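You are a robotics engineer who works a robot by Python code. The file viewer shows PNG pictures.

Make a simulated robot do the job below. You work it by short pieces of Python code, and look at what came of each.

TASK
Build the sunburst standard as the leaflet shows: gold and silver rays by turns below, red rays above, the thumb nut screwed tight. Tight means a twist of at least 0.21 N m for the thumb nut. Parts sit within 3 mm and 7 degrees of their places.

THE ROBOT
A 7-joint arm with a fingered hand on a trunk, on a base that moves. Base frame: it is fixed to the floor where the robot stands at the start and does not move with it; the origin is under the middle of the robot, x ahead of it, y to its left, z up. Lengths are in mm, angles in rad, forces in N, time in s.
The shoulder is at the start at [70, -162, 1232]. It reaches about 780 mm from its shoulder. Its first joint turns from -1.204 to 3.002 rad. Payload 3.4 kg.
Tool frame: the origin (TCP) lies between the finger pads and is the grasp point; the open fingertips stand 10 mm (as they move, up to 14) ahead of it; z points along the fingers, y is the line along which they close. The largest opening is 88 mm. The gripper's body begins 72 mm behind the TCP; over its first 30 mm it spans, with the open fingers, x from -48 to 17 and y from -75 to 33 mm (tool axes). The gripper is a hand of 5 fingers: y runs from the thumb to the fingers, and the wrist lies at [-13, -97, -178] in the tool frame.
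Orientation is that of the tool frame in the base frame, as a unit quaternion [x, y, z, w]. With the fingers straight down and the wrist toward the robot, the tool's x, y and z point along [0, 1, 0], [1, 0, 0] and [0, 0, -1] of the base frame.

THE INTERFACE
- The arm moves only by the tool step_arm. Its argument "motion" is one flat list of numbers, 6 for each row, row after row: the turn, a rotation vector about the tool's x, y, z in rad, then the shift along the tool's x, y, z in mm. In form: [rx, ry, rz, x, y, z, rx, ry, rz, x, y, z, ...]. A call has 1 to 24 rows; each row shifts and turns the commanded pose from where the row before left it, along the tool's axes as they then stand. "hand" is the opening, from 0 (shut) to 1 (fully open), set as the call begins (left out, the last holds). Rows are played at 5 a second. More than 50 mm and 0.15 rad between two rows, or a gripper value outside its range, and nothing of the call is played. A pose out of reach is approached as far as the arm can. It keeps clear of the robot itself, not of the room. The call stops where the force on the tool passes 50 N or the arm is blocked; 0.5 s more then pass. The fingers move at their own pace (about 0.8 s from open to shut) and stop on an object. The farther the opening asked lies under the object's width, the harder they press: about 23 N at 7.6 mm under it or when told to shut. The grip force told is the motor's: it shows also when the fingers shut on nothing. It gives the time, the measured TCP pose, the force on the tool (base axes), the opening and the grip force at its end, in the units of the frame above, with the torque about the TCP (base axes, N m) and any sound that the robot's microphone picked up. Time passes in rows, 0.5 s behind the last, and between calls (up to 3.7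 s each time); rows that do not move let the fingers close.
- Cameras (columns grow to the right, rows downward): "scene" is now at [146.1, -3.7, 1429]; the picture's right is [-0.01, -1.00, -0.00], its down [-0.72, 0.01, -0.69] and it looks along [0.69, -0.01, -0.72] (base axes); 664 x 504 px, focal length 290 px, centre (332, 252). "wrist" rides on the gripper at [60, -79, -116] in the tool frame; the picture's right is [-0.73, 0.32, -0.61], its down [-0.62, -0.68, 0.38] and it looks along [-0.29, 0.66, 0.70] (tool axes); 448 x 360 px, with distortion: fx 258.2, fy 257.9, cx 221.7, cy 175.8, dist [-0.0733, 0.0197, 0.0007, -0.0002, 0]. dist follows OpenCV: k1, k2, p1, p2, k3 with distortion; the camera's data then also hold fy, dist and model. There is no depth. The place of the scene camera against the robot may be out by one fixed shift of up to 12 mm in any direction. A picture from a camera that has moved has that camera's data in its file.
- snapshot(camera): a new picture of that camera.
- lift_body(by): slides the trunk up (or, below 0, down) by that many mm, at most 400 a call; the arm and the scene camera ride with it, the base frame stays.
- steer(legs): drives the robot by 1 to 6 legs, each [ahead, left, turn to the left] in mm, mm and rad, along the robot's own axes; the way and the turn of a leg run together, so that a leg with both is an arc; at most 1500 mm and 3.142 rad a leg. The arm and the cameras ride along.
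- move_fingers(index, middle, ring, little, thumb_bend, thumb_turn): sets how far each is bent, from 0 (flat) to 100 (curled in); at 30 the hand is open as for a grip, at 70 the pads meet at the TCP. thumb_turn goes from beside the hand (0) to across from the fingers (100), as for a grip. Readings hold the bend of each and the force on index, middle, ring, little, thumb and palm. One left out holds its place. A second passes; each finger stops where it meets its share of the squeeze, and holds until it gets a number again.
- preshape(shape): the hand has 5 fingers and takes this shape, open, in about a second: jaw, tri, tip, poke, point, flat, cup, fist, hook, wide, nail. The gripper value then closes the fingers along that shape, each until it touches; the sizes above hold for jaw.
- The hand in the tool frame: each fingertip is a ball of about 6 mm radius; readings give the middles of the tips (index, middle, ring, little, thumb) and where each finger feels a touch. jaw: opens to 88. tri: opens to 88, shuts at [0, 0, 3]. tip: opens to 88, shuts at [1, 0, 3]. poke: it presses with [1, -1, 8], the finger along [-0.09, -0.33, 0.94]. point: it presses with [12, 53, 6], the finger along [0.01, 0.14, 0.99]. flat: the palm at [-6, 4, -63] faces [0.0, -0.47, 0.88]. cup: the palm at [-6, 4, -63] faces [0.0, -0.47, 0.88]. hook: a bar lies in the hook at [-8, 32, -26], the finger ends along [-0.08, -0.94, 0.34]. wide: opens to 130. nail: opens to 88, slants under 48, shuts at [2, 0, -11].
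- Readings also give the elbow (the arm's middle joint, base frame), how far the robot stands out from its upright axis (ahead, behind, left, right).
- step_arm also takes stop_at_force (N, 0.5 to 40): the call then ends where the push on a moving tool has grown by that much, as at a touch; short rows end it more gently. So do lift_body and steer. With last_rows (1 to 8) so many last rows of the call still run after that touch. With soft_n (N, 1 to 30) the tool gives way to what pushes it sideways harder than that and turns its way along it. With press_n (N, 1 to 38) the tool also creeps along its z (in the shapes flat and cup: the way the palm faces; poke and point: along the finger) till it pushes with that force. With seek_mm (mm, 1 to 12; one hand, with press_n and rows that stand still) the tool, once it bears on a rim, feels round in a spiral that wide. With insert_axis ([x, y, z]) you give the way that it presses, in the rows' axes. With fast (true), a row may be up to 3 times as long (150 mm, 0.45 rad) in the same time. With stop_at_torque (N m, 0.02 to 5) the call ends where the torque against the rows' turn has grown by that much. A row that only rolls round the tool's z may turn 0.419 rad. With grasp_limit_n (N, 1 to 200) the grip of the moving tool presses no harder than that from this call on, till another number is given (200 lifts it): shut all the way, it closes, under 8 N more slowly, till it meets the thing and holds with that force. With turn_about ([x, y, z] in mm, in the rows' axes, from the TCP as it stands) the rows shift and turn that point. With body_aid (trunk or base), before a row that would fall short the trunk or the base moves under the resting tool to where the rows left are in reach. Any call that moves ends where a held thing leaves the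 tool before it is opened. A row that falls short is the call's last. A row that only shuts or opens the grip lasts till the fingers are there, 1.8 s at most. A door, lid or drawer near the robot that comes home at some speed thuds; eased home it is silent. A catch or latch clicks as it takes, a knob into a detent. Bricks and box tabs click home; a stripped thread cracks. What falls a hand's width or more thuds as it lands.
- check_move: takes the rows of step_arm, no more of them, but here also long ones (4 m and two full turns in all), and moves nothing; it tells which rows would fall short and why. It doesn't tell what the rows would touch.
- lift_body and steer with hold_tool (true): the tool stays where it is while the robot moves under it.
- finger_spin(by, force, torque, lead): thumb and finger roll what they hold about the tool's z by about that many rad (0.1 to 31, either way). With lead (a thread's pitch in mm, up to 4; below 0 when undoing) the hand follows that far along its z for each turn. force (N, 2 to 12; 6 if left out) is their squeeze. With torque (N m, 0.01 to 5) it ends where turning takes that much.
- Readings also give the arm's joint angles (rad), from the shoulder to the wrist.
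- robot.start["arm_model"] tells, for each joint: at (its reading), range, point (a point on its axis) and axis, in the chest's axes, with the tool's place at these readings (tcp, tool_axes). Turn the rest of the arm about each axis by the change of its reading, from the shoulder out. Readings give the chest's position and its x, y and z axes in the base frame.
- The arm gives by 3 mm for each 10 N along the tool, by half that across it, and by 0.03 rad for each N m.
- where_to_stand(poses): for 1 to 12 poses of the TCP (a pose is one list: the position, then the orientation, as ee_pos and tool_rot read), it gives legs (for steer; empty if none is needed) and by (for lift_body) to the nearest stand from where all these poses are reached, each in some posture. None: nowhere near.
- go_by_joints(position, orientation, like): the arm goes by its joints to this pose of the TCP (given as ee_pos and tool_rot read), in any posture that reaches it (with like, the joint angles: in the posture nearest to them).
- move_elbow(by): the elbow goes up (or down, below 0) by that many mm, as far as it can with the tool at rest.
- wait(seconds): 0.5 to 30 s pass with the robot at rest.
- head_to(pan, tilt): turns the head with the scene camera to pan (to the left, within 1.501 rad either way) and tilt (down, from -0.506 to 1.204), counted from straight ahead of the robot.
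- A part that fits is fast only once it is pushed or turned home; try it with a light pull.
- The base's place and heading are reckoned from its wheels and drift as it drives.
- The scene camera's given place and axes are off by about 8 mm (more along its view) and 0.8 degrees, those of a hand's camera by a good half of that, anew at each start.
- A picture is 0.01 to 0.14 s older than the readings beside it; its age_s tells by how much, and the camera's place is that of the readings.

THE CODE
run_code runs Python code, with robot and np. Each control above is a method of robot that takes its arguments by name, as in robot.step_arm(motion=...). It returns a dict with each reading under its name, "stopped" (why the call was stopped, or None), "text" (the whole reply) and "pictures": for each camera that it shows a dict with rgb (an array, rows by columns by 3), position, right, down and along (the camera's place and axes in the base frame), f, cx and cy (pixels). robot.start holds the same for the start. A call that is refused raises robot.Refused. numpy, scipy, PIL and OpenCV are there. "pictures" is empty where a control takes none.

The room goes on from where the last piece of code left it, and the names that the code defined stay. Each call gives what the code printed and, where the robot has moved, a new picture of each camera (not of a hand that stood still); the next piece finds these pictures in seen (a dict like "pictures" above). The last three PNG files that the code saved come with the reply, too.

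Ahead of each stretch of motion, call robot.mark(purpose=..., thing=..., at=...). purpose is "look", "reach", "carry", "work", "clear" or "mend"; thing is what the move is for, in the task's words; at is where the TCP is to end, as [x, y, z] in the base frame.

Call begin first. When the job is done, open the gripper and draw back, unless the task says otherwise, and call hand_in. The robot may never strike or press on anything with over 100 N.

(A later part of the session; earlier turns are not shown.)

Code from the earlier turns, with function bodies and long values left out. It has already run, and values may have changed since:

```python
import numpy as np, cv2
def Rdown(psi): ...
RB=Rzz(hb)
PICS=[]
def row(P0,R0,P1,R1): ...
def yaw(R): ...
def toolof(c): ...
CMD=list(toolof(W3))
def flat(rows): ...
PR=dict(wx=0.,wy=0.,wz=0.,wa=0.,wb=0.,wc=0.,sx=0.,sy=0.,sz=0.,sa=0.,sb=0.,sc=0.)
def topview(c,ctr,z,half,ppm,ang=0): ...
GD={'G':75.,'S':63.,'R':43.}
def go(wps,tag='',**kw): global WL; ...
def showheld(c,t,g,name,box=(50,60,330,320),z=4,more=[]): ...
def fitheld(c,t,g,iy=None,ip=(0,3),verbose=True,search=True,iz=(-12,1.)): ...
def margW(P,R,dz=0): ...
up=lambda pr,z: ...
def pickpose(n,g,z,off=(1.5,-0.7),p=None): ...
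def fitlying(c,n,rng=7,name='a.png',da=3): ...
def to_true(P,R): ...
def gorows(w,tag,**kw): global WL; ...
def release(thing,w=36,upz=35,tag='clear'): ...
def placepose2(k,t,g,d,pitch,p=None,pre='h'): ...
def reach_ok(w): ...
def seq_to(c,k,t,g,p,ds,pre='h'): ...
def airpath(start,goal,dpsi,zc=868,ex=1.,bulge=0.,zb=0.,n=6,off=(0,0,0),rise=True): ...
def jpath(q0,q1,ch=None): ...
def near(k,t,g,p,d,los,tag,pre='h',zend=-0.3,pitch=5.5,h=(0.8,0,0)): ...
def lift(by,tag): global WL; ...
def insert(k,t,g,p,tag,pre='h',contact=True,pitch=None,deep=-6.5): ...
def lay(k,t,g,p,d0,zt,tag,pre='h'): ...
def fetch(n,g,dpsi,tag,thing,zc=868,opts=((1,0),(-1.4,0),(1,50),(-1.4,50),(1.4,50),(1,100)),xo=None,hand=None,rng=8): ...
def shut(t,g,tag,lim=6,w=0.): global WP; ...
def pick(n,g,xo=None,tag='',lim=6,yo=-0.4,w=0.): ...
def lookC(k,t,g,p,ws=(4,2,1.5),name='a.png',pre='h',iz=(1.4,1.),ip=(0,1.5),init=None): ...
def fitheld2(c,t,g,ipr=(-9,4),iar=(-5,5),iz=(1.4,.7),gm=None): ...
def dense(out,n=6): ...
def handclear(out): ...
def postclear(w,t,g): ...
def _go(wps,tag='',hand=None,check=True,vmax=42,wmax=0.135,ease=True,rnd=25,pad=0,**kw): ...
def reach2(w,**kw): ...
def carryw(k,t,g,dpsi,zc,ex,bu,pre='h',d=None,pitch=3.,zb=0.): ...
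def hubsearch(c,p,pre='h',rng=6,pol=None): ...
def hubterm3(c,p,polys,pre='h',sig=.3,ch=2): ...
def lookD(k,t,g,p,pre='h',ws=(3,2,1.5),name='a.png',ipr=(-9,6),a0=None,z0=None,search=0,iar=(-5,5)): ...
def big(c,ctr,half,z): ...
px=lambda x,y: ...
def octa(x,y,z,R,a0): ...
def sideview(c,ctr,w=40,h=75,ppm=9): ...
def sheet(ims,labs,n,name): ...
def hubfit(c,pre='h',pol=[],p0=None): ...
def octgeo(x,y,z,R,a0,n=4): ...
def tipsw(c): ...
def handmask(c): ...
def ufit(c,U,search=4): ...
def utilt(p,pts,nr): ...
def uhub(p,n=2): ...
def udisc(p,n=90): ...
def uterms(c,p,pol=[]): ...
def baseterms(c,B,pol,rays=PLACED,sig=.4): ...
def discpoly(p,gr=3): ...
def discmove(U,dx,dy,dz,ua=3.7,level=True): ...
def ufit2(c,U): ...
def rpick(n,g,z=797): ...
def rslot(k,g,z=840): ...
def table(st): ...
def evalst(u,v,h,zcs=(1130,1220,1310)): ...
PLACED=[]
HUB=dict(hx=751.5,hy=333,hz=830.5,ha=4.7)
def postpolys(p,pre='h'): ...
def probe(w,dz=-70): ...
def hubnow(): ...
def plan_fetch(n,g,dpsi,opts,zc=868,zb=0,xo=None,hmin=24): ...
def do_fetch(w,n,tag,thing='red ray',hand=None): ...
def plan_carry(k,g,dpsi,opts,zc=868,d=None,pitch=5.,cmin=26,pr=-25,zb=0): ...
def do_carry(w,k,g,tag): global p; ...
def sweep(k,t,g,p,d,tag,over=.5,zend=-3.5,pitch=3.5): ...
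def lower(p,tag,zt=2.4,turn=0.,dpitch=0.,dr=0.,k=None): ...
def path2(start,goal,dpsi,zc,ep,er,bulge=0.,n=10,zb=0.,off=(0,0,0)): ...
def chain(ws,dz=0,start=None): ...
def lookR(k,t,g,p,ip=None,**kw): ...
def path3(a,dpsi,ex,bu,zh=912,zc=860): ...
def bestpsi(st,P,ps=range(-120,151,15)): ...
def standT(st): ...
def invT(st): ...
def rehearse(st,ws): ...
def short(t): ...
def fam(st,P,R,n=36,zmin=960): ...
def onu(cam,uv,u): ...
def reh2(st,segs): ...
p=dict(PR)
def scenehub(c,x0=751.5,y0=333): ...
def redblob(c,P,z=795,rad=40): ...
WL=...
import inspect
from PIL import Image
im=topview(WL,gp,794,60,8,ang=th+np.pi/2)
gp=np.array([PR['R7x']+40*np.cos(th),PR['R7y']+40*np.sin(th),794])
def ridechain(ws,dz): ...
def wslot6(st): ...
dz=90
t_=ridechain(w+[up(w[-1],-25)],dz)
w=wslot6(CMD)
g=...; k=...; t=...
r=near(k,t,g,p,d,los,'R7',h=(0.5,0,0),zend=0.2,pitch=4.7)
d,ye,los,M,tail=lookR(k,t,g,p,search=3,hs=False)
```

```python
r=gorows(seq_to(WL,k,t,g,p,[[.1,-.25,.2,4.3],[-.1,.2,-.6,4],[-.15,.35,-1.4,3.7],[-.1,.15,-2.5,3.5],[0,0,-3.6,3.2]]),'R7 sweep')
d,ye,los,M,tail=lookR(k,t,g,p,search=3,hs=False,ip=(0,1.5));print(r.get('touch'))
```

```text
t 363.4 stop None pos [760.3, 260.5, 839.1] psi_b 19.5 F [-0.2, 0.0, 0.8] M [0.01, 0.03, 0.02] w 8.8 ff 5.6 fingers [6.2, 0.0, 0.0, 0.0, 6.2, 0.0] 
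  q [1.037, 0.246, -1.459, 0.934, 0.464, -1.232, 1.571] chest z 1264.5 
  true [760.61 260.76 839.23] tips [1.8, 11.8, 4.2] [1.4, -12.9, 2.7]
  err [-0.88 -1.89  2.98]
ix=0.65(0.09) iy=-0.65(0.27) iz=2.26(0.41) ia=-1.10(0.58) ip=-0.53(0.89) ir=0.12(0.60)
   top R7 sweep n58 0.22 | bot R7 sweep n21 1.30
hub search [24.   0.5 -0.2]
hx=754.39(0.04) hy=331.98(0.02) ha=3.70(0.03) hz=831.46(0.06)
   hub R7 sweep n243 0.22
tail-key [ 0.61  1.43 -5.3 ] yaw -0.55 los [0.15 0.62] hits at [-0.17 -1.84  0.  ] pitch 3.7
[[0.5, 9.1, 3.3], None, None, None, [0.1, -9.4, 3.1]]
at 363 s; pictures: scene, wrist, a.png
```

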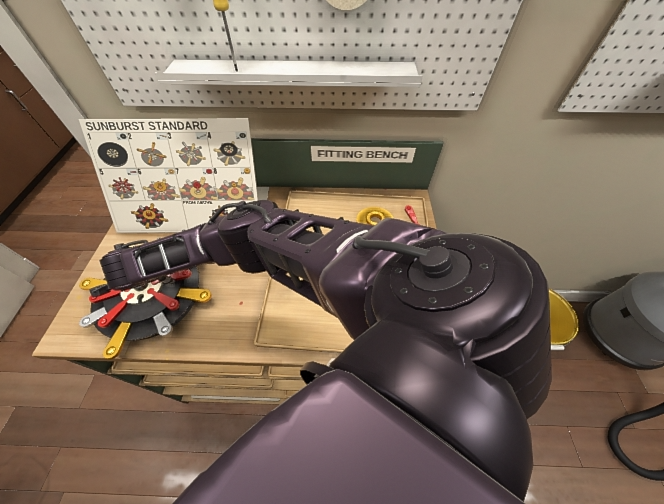

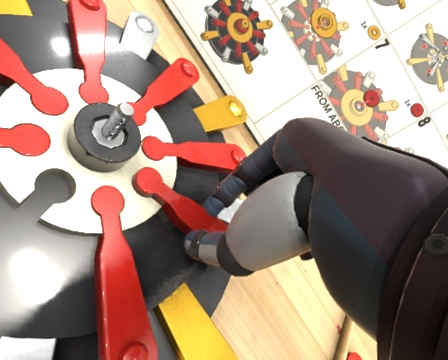

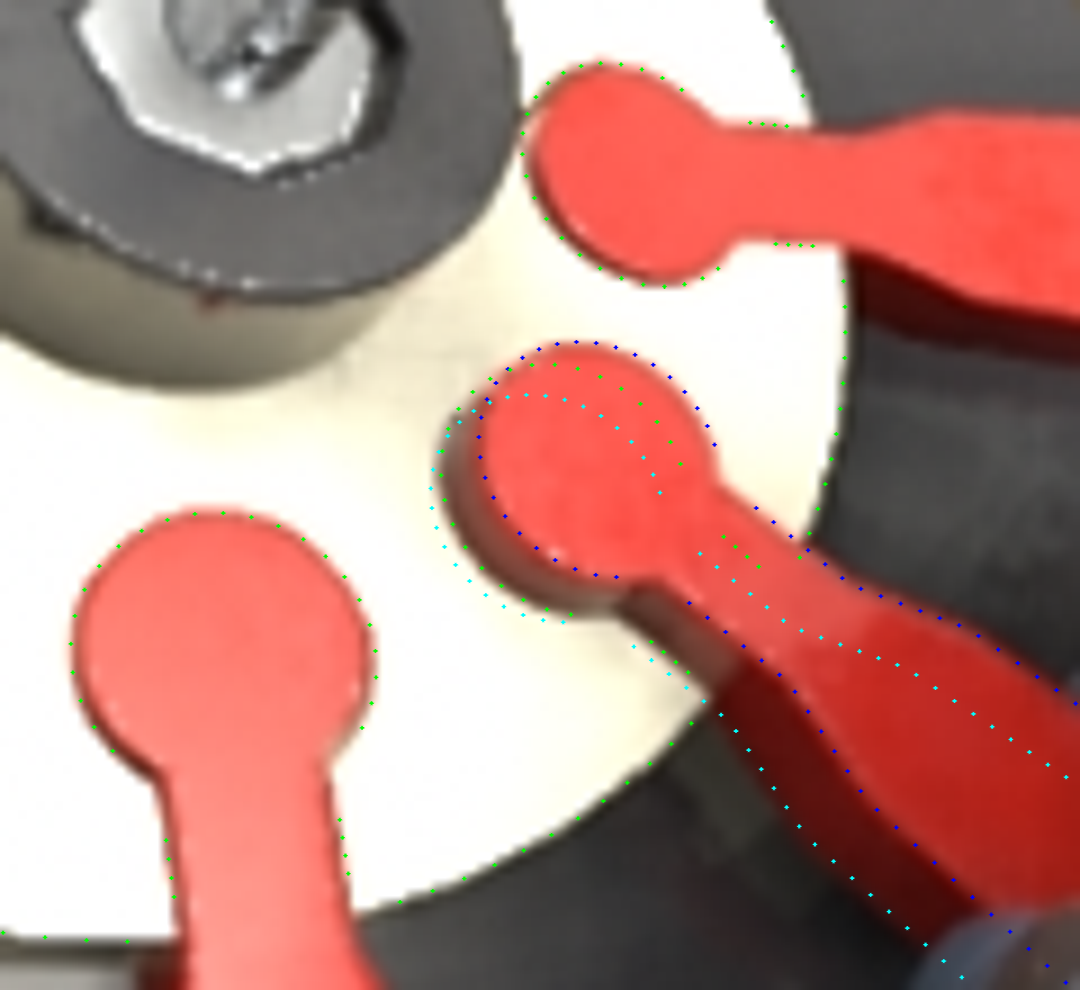

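```python
p['hz']=830.9
r=lower(p,'R7',zt=2.8,dpitch=2.)
d,ye,los,M,tail=lookR(k,t,g,p,search=3,hs=False,ip=(0,2.5))
```

```text
t 364.5 stop None pos [760.2, 258.9, 833.6] psi_b 19.6 F [-1.4, 0.3, 0.7] M [0.03, 0.01, 0.02] w 8.8 ff 5.9 fingers [6.3, 0.1, 0.0, 0.0, 6.4, 0.0] 
  q [1.037, 0.211, -1.463, 0.866, 0.473, -1.225, 1.539] chest z 1264.5 
  true [760.17 262.61 832.6 ] tips [1.8, 11.8, 4.2] [1.4, -12.9, 2.7]
  err [-1.33 -0.04  1.88]
[[0.7, 9.0, 4.4], None, None, None, [0.6, -10.0, 3.3]]
ix=1.17(0.17) iy=-0.98(0.26) iz=1.37(0.41) ia=2.09(0.84) ip=6.91(1.18) ir=1.30(0.66)
   top R7 lay n62 0.40 | bot R7 lay n8 0.21
hub search [24.  -0.9  1.2]
hx=754.05(0.04) hy=333.52(0.02) ha=4.18(0.03) hz=830.28(0.06)
   hub R7 lay n241 0.27
tail-key [-1.07 -1.39 -5.97] yaw 2.15 los [0.18 0.62] hits at [-2.14 -5.1   0.  ] pitch -2.0
at 365 s; pictures: scene, wrist, a.png
```

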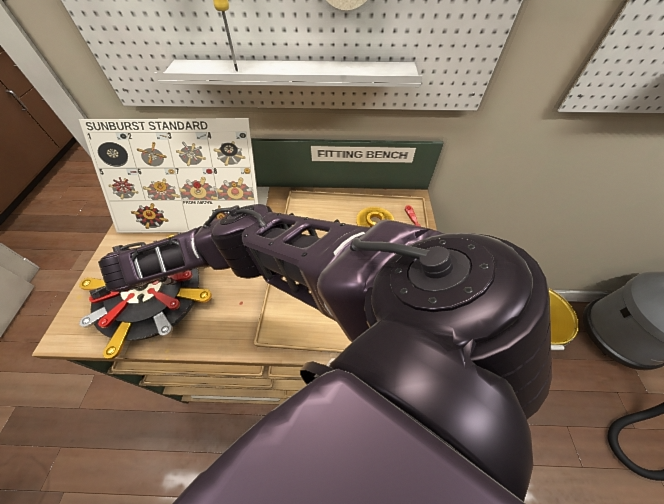

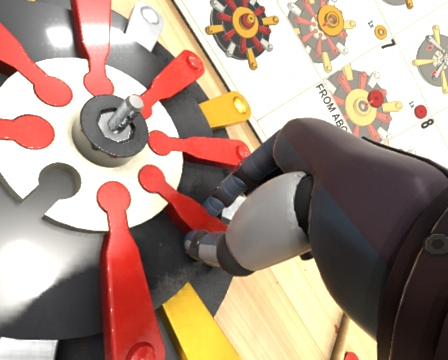

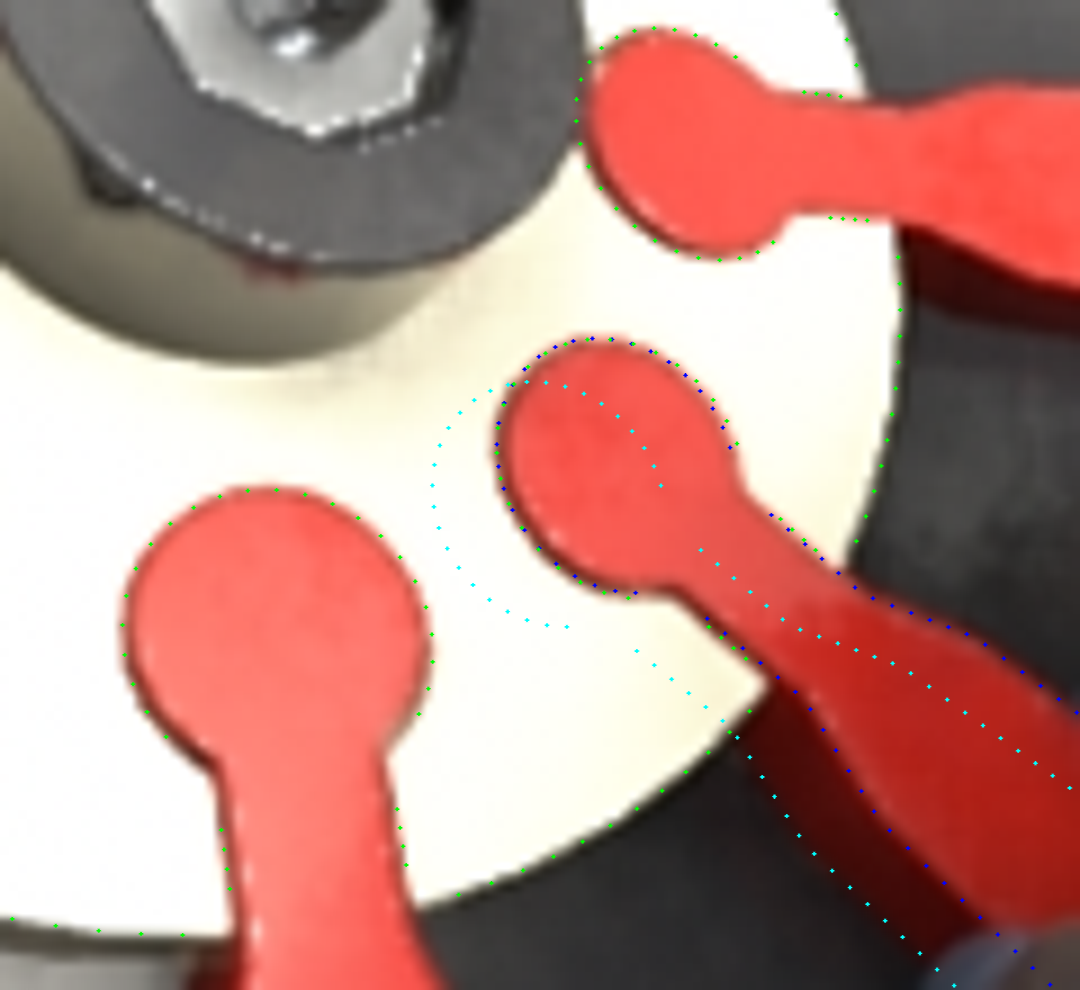

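```python
r=release('red ray',w=31,upz=42,tag='R7 clear')
PLACED.append((6,'R'));p_=hubnow();print(HUB)
Image.fromarray(WL['rgb']).resize((1344,1080),Image.BICUBIC).save('a.png')
```

```text
t 366.9 stop None pos [760.2, 262.2, 875.3] psi_b 19.6 F [0.9, 0.7, 0.6] M [0.03, 0.03, -0.01] w 32.8 ff 0.2 fingers [0.0, 0.1, 0.0, 0.1, 0.0, 0.1] 
  q [1.063, 0.335, -1.412, 1.127, 0.473, -1.316, 1.59] chest z 1264.5 
  true [759.15 260.32 875.86] tips [0.4, 21.1, 4.1] [0.8, -22.2, 1.8]
  err [-2.34 -2.33  3.14]
hub search [24.2 -1.2 -1.2]
hx=754.14(0.04) hy=331.00(0.02) ha=4.42(0.03) hz=831.17(0.09)
   hub R7 clear n301 0.22
{'hx': np.float64(755.3), 'hy': np.float64(331.8), 'hz': 830.5, 'ha': np.float64(4.421226579542136)}
at 367 s; pictures: scene, wrist, a.png
```

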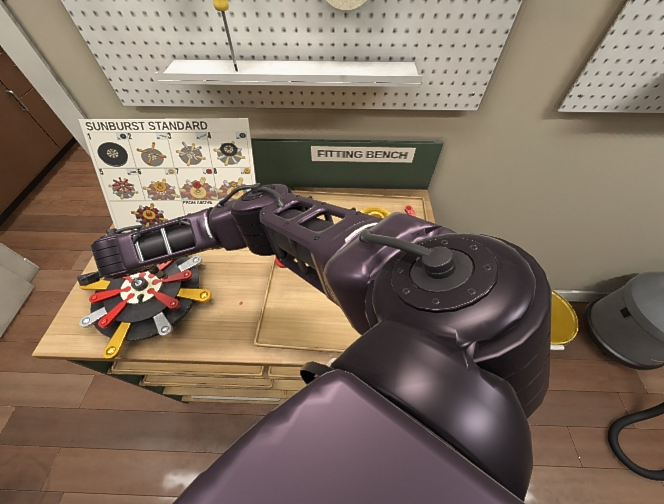

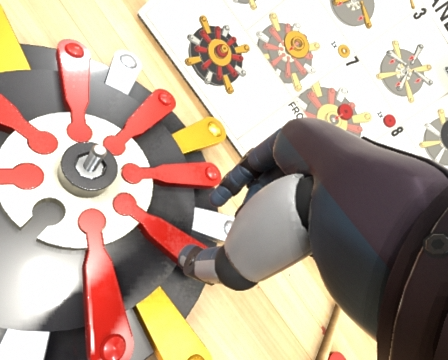

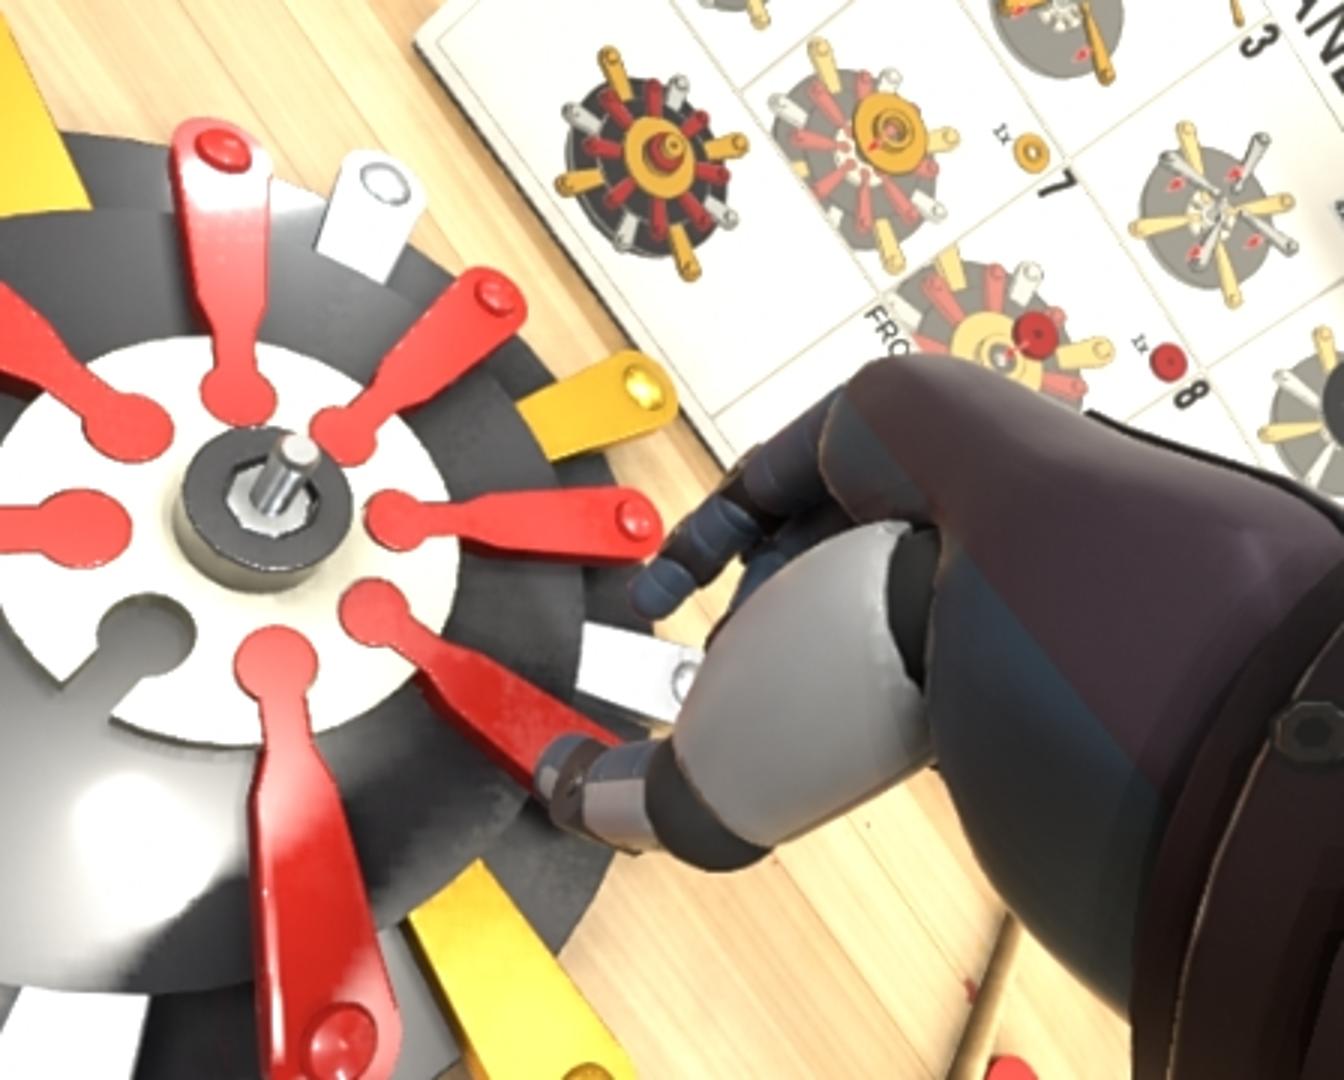

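```python
GD['R']=67
print(list(PICS.keys())[-14:] if isinstance(PICS,dict) else [ (x.get('tag'),x.get('cam')) for x in PICS[-14:]])
for gd in (67,55,45):
    GD['R']=gd;a=pickpose('R8','B',797,(-1,-.4))
    print(gd,[ (dz,round(margW(a[0],a[1],dz),2)) for dz in (0,-30,-60,-90,-120,-150)])
GD['R']=67
goal=placepose2(4,'R','B',(8,3,15),2.,pre='h');print([ (dz,round(margW(goal[0]-[0,0,15],goal[1],dz),2)) for dz in (0,-30,-60,-90,-120,-150)])
```

```text
[('trunk', 'wrist'), ('r7 high', 'wrist'), ('r7 hover', 'wrist'), ('R7 hover', 'wrist'), ('R7 down', 'wrist'), ('R7 down2', 'wrist'), ('R7 press', 'wrist'), ('R7 shut', 'wrist'), ('R7 up', 'wrist'), ('R7 over', 'wrist'), ('R7 near', 'wrist'), ('R7 sweep', 'wrist'), ('R7 lay', 'wrist'), ('R7 clear', 'wrist')]
67 [(0, 0), (-30, 0), (-60, np.float64(0.04)), (-90, np.float64(0.23)), (-120, np.float64(0.29)), (-150, np.float64(0.2))]
55 [(0, 0), (-30, np.float64(-0.0)), (-60, np.float64(0.21)), (-90, np.float64(0.37)), (-120, np.float64(0.28)), (-150, np.float64(0.18))]
45 [(0, 0), (-30, np.float64(0.14)), (-60, np.float64(0.36)), (-90, np.float64(0.35)), (-120, np.float64(0.27)), (-150, np.float64(0.15))]
[(0, np.float64(0.55)), (-30, np.float64(0.76)), (-60, np.float64(0.8)), (-90, np.float64(0.76)), (-120, np.float64(0.75)), (-150, np.float64(0.74))]
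at 367 s; pictures: none, as the robot has not moved
```

```python
c_=PICS[('R7 up','wrist')]
q_=dict(PR);fitlying(c_,'R8',rng=5,da=3,name=None)
gp=np.array([PR['R8x']+67,PR['R8y'],794])
im=topview(c_,gp,792,70,6,ang=0);(im if isinstance(im,Image.Image) else Image.fromarray(im)).save('b.png')
CMD[:]=toolof(WL)
dz=95
a=pickpose('R8','B',821+dz,(-1,-.4))
for ex,bu in ((1,0),(1,-20),(1.2,0),(-1.2,0),(1,20)):
    w=airpath(CMD,a,-np.pi/2,zc=890,ex=ex,bulge=bu,rise=False)
    print(ex,bu,reach2(w),[round(float(margW(P,R,0)),2) for P,R in w])
```

```text
Traceback (most recent call last):
  File "code227", line 2, in <module>
    c_=PICS[('R7 up','wrist')]
       ~~~~^^^^^^^^^^^^^^^^^^^
TypeError: list indices must be integers or slices, not tuple
at 367 s; pictures: none, as the robot has not moved
```

```python
def pic(tag,cam='wrist'):return [x for x in PICS if x.get('tag')==tag and x.get('cam')==cam][-1]
c_=pic('R7 up')
fitlying(c_,'R8',rng=5,da=3,name=None)
gp=np.array([PR['R8x']+67,PR['R8y'],794])
im=topview(c_,gp,792,70,6,ang=0);(im if isinstance(im,Image.Image) else Image.fromarray(im)).save('b.png')
CMD[:]=toolof(WL)
dz=95
a=pickpose('R8','B',821+dz,(-1,-.4))
for ex,bu in ((1,0),(1,-20),(1.2,0),(-1.2,0),(1,20)):
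    w=airpath(CMD,a,-np.pi/2,zc=890,ex=ex,bulge=bu,rise=False)
    print(ex,bu,reach2(w),[round(float(margW(P,R,0)),2) for P,R in w])
```

```text
R8x=801.99(0.11) R8y=-401.81(0.14) R8a=-0.28(0.15)
   R8 R7 up n78 0.19 | R8b R7 up n34 0.28
moved by 0.3 -0.4 -0.1
1 0 (16, 'every row is in reach') [0.27, 0.2, 0.16, 0.17, 0.21, 0.31, 0.3]
1 -20 (16, 'every row is in reach') [0.24, 0.16, 0.11, 0.13, 0.19, 0.31, 0.3]
1.2 0 (16, 'every row is in reach') [0.25, 0.2, 0.15, 0.15, 0.16, 0.31, 0.3]
-1.2 0 (16, 'every row is in reach') [0.25, 0.2, 0.19, 0.18, 0.24, 0.31, 0.3]
1 20 (16, 'every row is in reach') [0.28, 0.2, 0.19, 0.2, 0.23, 0.31, 0.3]
at 367 s; pictures: scene, wrist, b.png
```

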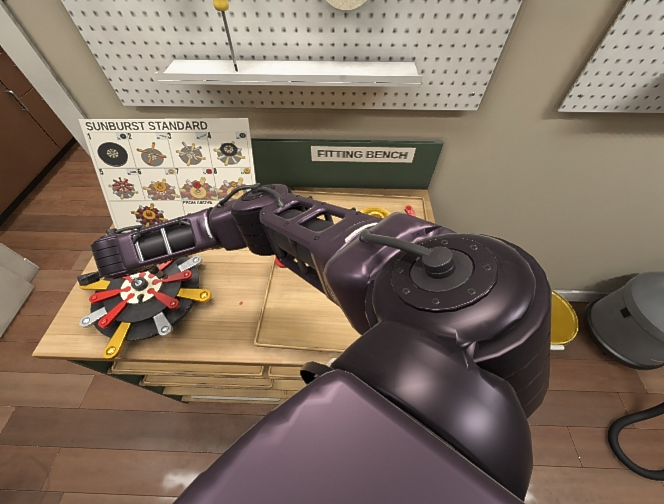

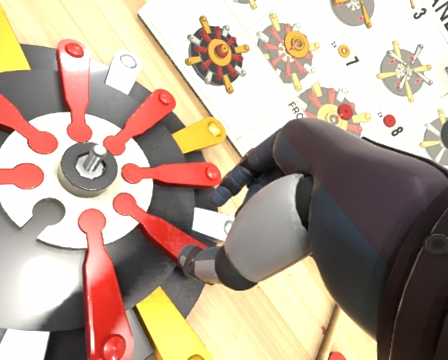

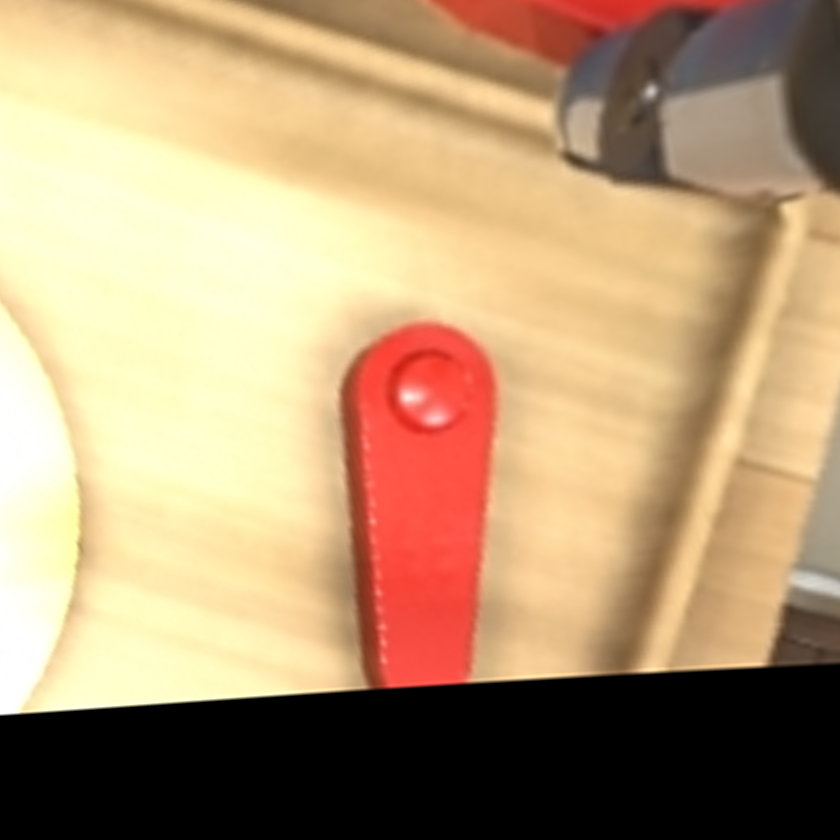

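```python
w=airpath(CMD,a,-np.pi/2,zc=893,ex=1,bulge=15,rise=False)
print(reach2(w))
robot.mark(purpose='reach',thing='red ray',at=[float(x) for x in pickpose('R8','B',797,(-1,-.4))[0]])
r=go(w,'R8 high',vmax=48,wmax=.149,hand=34/88)
if r and not r['stopped']:
    fitlying(WL,'R8',rng=7,da=3)
```

```text
(16, 'every row is in reach')
t 371.1 stop None pos [874.2, -401.9, 912.2] psi_b -75.3 F [-0.1, -0.1, -0.9] M [0.02, -0.04, -0.01] w 35.3 ff 0.0 fingers [0.0, 0.1, 0.0, 0.0, 0.0, 0.0] 
  q [1.236, 1.3, -2.004, 0.745, 1.403, -1.147, 1.934] chest z 1263.5 
  true [ 875.28 -398.66  912.49] err [ 5.29  3.88 -3.51] rot mrad [ 7.34  6.16 -2.64] tips [-0.2, 23.3, 3.3] [0.2, -24.8, 2.3]
R8x=802.20(0.12) R8y=-399.65(0.15) R8a=-0.51(0.14)
   R8 R8 high n60 0.50 | R8b R8 high n13 0.10
moved by 0.2 2.2 -0.2
at 371 s; pictures: scene, wrist, a.png
```

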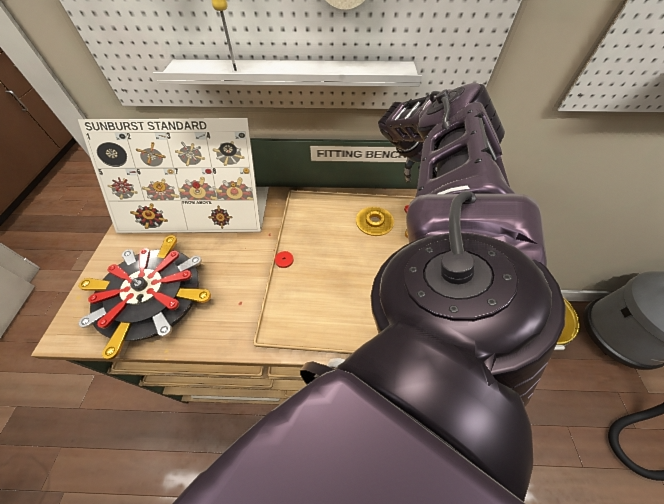

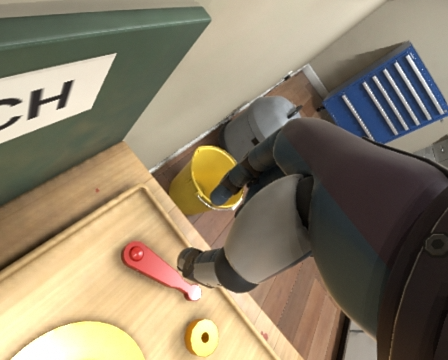

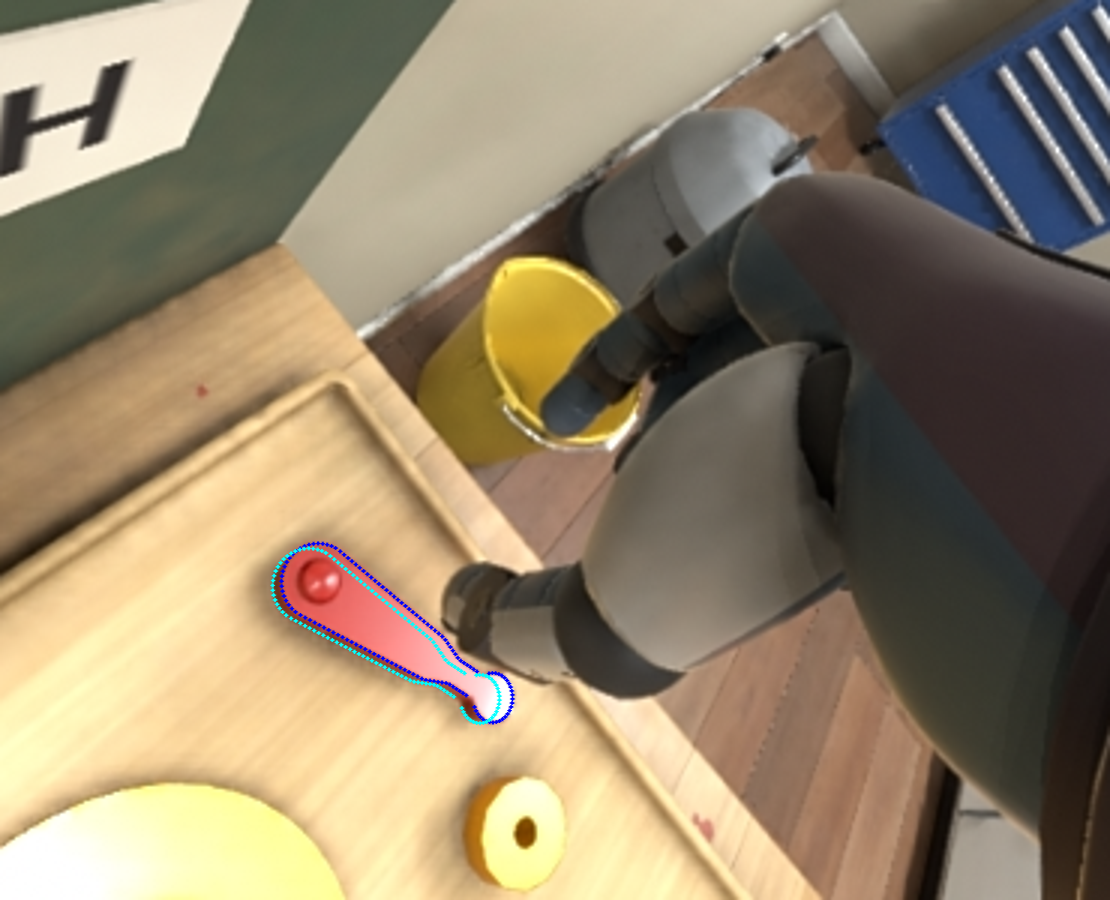

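```python
WN2=WL
r=lift(-93,'R8 hover');fitlying(WL,'R8',rng=5,da=3)
a=pickpose('R8','B',796.7,(-1,-.4));c=to_true(*a);print(c[0]-CMD[0],reach2([c,up(c,-4)]))
```

```text
t 372.8 stop None pos [874.0, -402.2, 819.0] psi_b -75.3 F [-0.6, -0.6, -0.4] M [0.02, -0.01, -0.03] w 35.3 ff 0.1 fingers [0.1, 0.1, 0.0, 0.0, 0.0, 0.1] 
  q [1.258, 1.3, -2.037, 0.745, 1.415, -1.143, 1.934] chest z 1170.7 
  true [ 875.35 -398.32  820.03] [ 869.99 -402.54  823.  ]
R8x=801.00(0.10) R8y=-398.79(0.14) R8a=0.07(0.15)
   R8 R8 hover n48 0.39 | R8b R8 hover n18 0.56
moved by -1.2 0.9 0.6
[ -6.35  -0.79 -23.33] (1, 'every row is in reach')
at 373 s; pictures: scene, wrist, a.png
```

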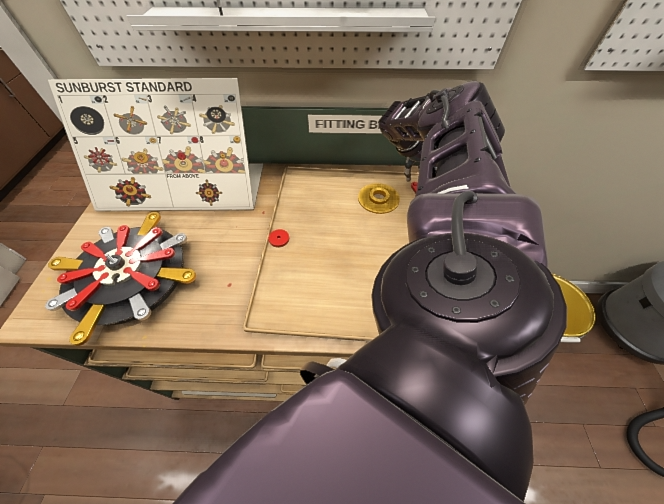

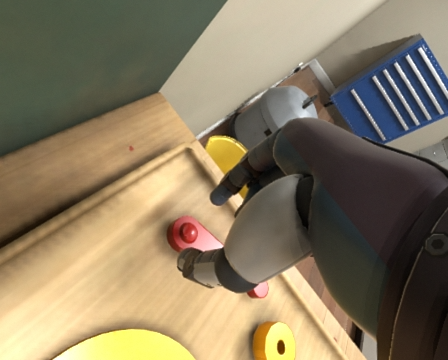

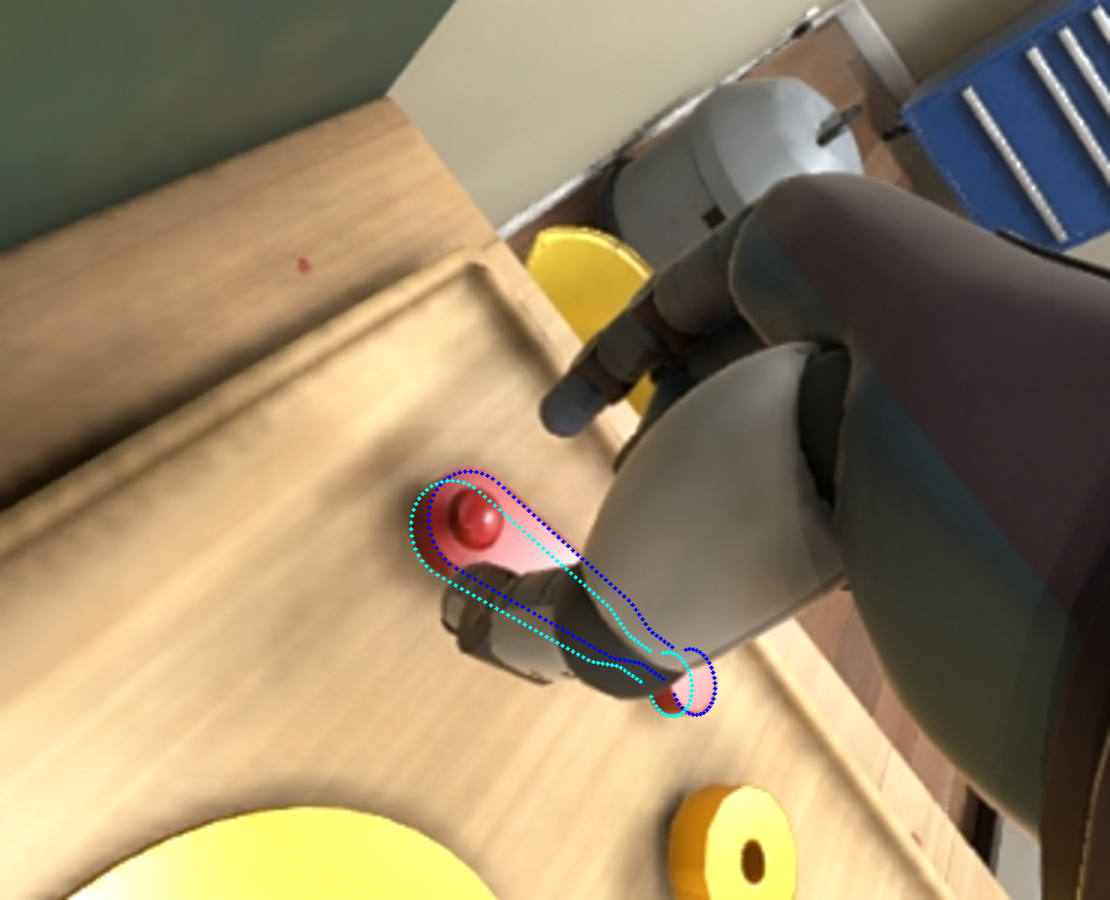

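```python
WN3=WL
r=pick('R8','B',tag='R8',xo=-1.)
```

```text
t 373.9 stop None pos [867.3, -403.0, 796.7] psi_b -74.7 F [0.4, -0.2, 0.8] M [0.01, -0.02, -0.01] w 35.3 ff 0.1 fingers [0.0, 0.0, 0.1, 0.0, 0.0, 0.1] 
  q [1.175, 1.279, -2.037, 0.738, 1.445, -1.075, 1.967] chest z 1170.7 
  true [ 868.73 -399.21  797.09] tips [-0.2, 23.3, 3.3] [0.2, -24.8, 2.3]
  err [ 5.08  4.12 -2.58]
t 375.1 stop None pos [866.4, -402.8, 796.1] psi_b -74.7 F [-0.4, 0.5, 3.3] M [-0.09, -0.02, 0.0] w 35.3 ff 0.0 fingers [3.1, 0.0, 0.0, 0.0, 0.0, 0.1] 
  q [1.168, 1.274, -2.035, 0.731, 1.449, -1.072, 1.967] chest z 1170.7 
  true [ 868.85 -399.91  795.97] tips [0.2, 22.6, 2.8] [0.2, -24.8, 2.3]
[[3.2, 23.4, 10.1], None, None, None, None] [0.25, -0.11, 2.35]
t 377.2 stop None pos [866.0, -401.8, 796.0] psi_b -74.6 F [-0.6, 0.0, 2.7] M [-0.05, 0.01, 0.0] w 13.9 ff 6.5 fingers [9.0, 0.1, 0.0, 0.1, 6.2, 0.0] 
  q [1.173, 1.278, -2.035, 0.74, 1.44, -1.077, 1.974] chest z 1170.7 
  true [ 868.37 -399.81  796.54] tips [-0.4, 12.4, 3.6] [0.3, -16.5, 2.9]
[[1.4, 11.2, 5.5], None, None, None, [0.6, -12.1, 2.3]] [62.0, 100.0, 100.0, 100.0, 62.0, 100.0]
ix=0.61(0.17) iy=-1.88(0.31) iz=1.82(0.50) ia=0.74(0.22) ip=0.21(0.31) ir=0.43(0.97)
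   top R8 shut n34 0.23 | bot R8 shut n17 0.12
at 377 s; pictures: scene, wrist, a.png
```

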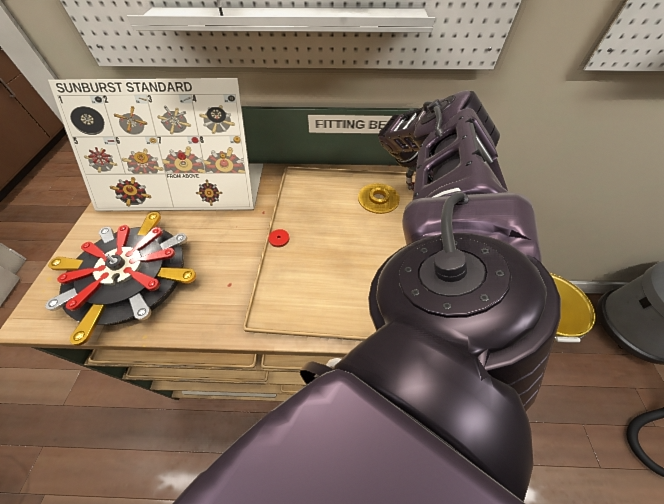

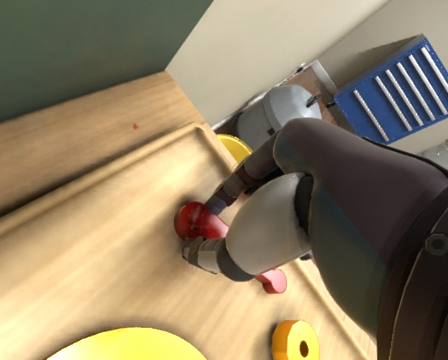

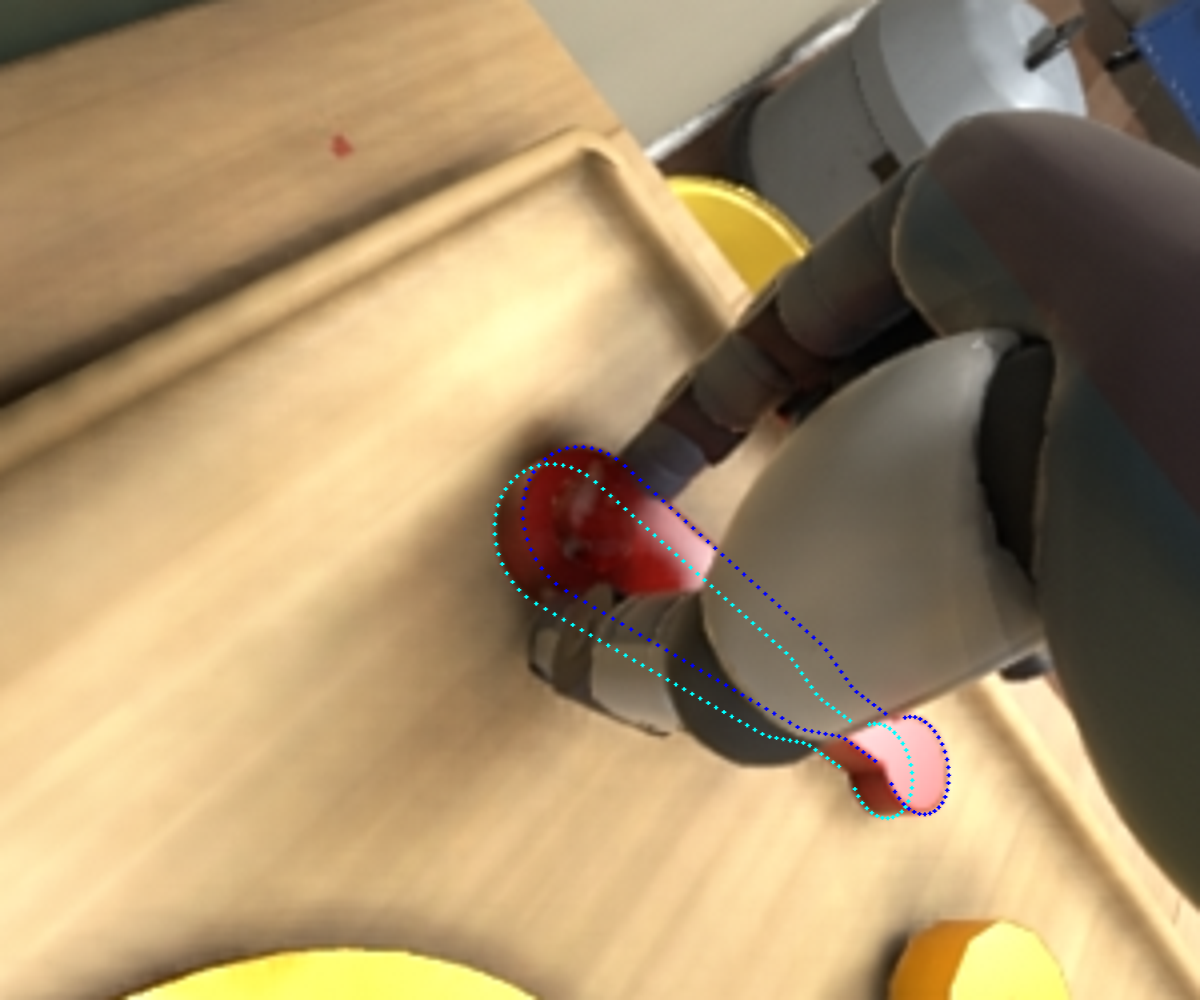

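```python
WN4=WL
fitheld(WL,'R','B',search=False,iz=(1.6,.5),ip=(0,.5));HUB.update(hx=754.5,hy=332.,hz=830.8);PR.update(HUB)
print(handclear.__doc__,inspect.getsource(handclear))
for ex,bu in ((1,0),(1,-30),(1.3,0),(-1.3,0)):
    w=carryw(4,'R','B',1.02*np.pi,866,ex,bu,pitch=2,d=(8,3,15));n,cl=postclear(w,'R','B')
    print(ex,bu,n,cl,reach_ok(w+[up(w[-1],-25)])[:150],[round(float(margW(P,R,0)),2) for P,R in w])
```

```text
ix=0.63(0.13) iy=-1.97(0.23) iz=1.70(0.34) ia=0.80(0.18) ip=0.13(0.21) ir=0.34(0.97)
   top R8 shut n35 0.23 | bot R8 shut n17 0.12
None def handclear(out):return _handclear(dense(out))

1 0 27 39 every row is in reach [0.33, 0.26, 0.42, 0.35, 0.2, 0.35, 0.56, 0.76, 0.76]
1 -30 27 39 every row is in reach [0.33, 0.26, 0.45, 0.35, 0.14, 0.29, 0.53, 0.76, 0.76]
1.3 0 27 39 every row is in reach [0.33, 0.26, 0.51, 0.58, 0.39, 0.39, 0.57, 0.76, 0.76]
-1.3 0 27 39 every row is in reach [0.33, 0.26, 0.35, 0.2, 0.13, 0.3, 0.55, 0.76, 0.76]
at 377 s; pictures: scene, wrist
```

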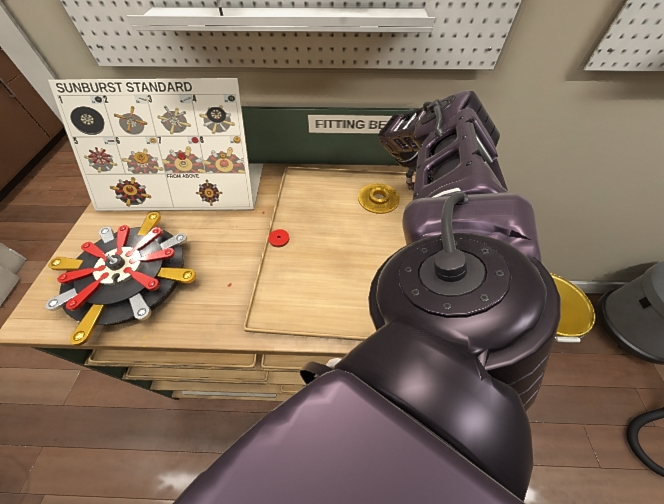

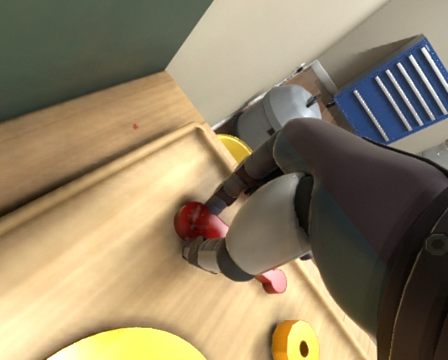

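```python
w=carryw(4,'R','B',1.02*np.pi,866,1.3,0,pitch=2,d=(8,3,15))
k,t,g=4,'R','B';res=do_carry(w,k,g,'R8')
if res:d,ye,los,M,tail=res
```

```text
t 382.7 stop None pos [647.1, 321.4, 856.2] psi_b 108.9 F [0.3, 0.4, -0.8] M [0.0, -0.03, 0.0] w 14.0 ff 6.1 fingers [6.2, 0.1, 0.0, 0.0, 6.1, 0.0] 
  q [1.545, 0.407, -2.047, 1.353, 1.716, -0.452, -0.033] chest z 1173.9 
  true [647.69 319.12 856.25] err [-2.28 -3.8  -1.75] rot mrad [-6.33 -3.57  0.71] tips [1.5, 13.7, 4.4] [-1.6, -17.3, 2.4]
[(18.8, 1.5, -5.8, 0.6), (18.7, 1.0, -5.0, 0.6), (18.6, 1.0, -5.8, 0.6), (18.6, 1.0, -4.2, 0.6), (18.6, 0.5, -5.0, 0.6), (18.6, 0.5, -4.2, 0.6)]
ix=0.33(0.17) iy=-1.68(0.29) iz=2.20(0.46) ia=1.06(0.21) ip=-4.54(0.26) ir=0.06(0.65)
   top R8 over n34 0.21 | bot R8 over n18 0.30
hub search [23.2  2.4  0.3]
hx=756.96(0.21) hy=331.92(0.11) ha=4.33(0.08) hz=830.73(0.19)
   hub R8 over n145 0.28
tail-key [13.74  5.86  7.63] yaw 0.34 los [-0.82 -0.54] hits at [7.45 1.74 0.  ] pitch 6.5
at 383 s; pictures: scene, wrist, a.png
```

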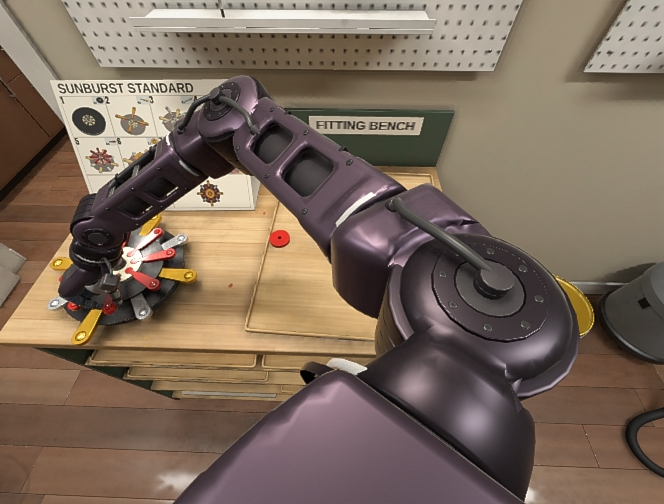

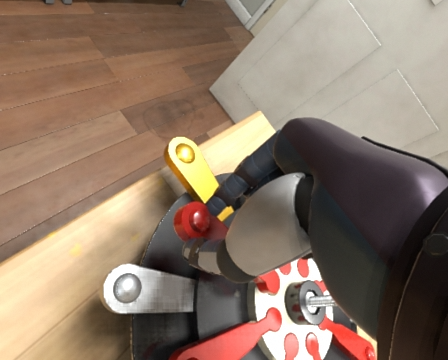

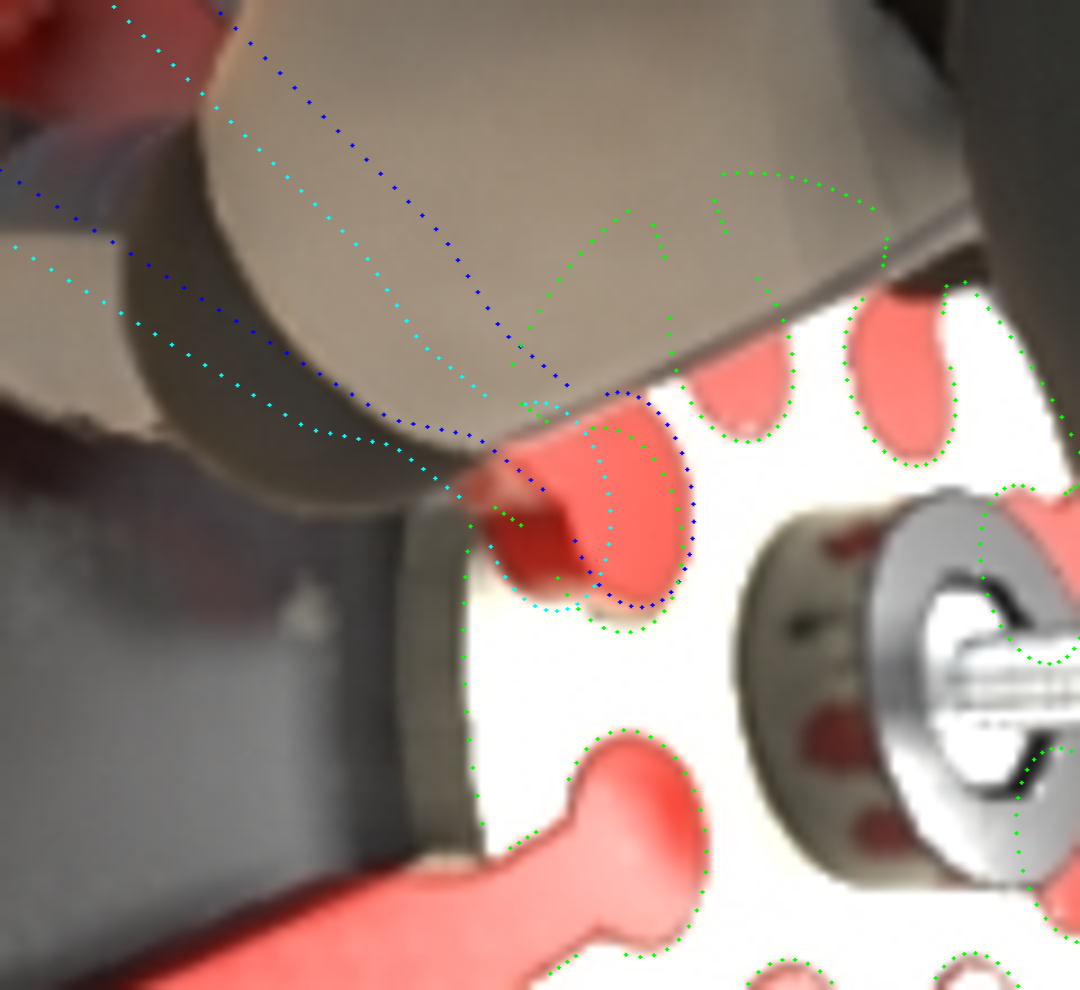

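```python
r=near(k,t,g,p,d,los,'R8',h=(0.8,0.2,0),zend=0.6,pitch=4.8)
d,ye,los,M,tail=lookR(k,t,g,p,search=3,hs=False);print(r.get('touch'))
```

```text
t 384.7 stop None pos [659.0, 326.6, 846.2] psi_b 108.9 F [-0.4, 0.4, 0.4] M [-0.02, 0.01, 0.01] w 14.0 ff 6.4 fingers [6.8, 0.0, 0.1, 0.1, 6.8, 0.1] 
  q [1.506, 0.386, -2.025, 1.278, 1.726, -0.457, -0.096] chest z 1173.9 
  true [659.95 325.29 846.74] tips [-0.1, 13.7, 4.0] [-0.1, -17.7, 2.5]
  err [-1.5  -4.25 -2.3 ]
[(17.5, 0.5, -2.8, 1.1), (17.4, 0.0, -3.5, 1.1), (17.4, 0.5, -3.5, 1.1), (17.4, 0.0, -2.8, 1.1), (17.3, 0.5, -4.2, 1.1), (17.3, 0.5, -4.2, 0.3)]
ix=0.35(0.17) iy=-1.88(0.30) iz=1.79(0.47) ia=1.21(0.22) ip=-4.02(0.28) ir=0.35(0.64)
   top R8 near n36 0.16 | bot R8 near n17 0.28
hub search [23.2  1.2  0.5]
hx=757.65(0.19) hy=332.34(0.10) ha=4.37(0.07) hz=831.44(0.18)
   hub R8 near n129 0.20
tail-key [1.2  0.91 0.2 ] yaw 0.57 los [-0.88 -0.56] hits at [1.02 0.8  0.  ] pitch 4.4
[[-0.2, 9.5, 4.0], None, None, None, [0.3, -13.7, 3.2]]
at 385 s; pictures: scene, wrist, a.png
```

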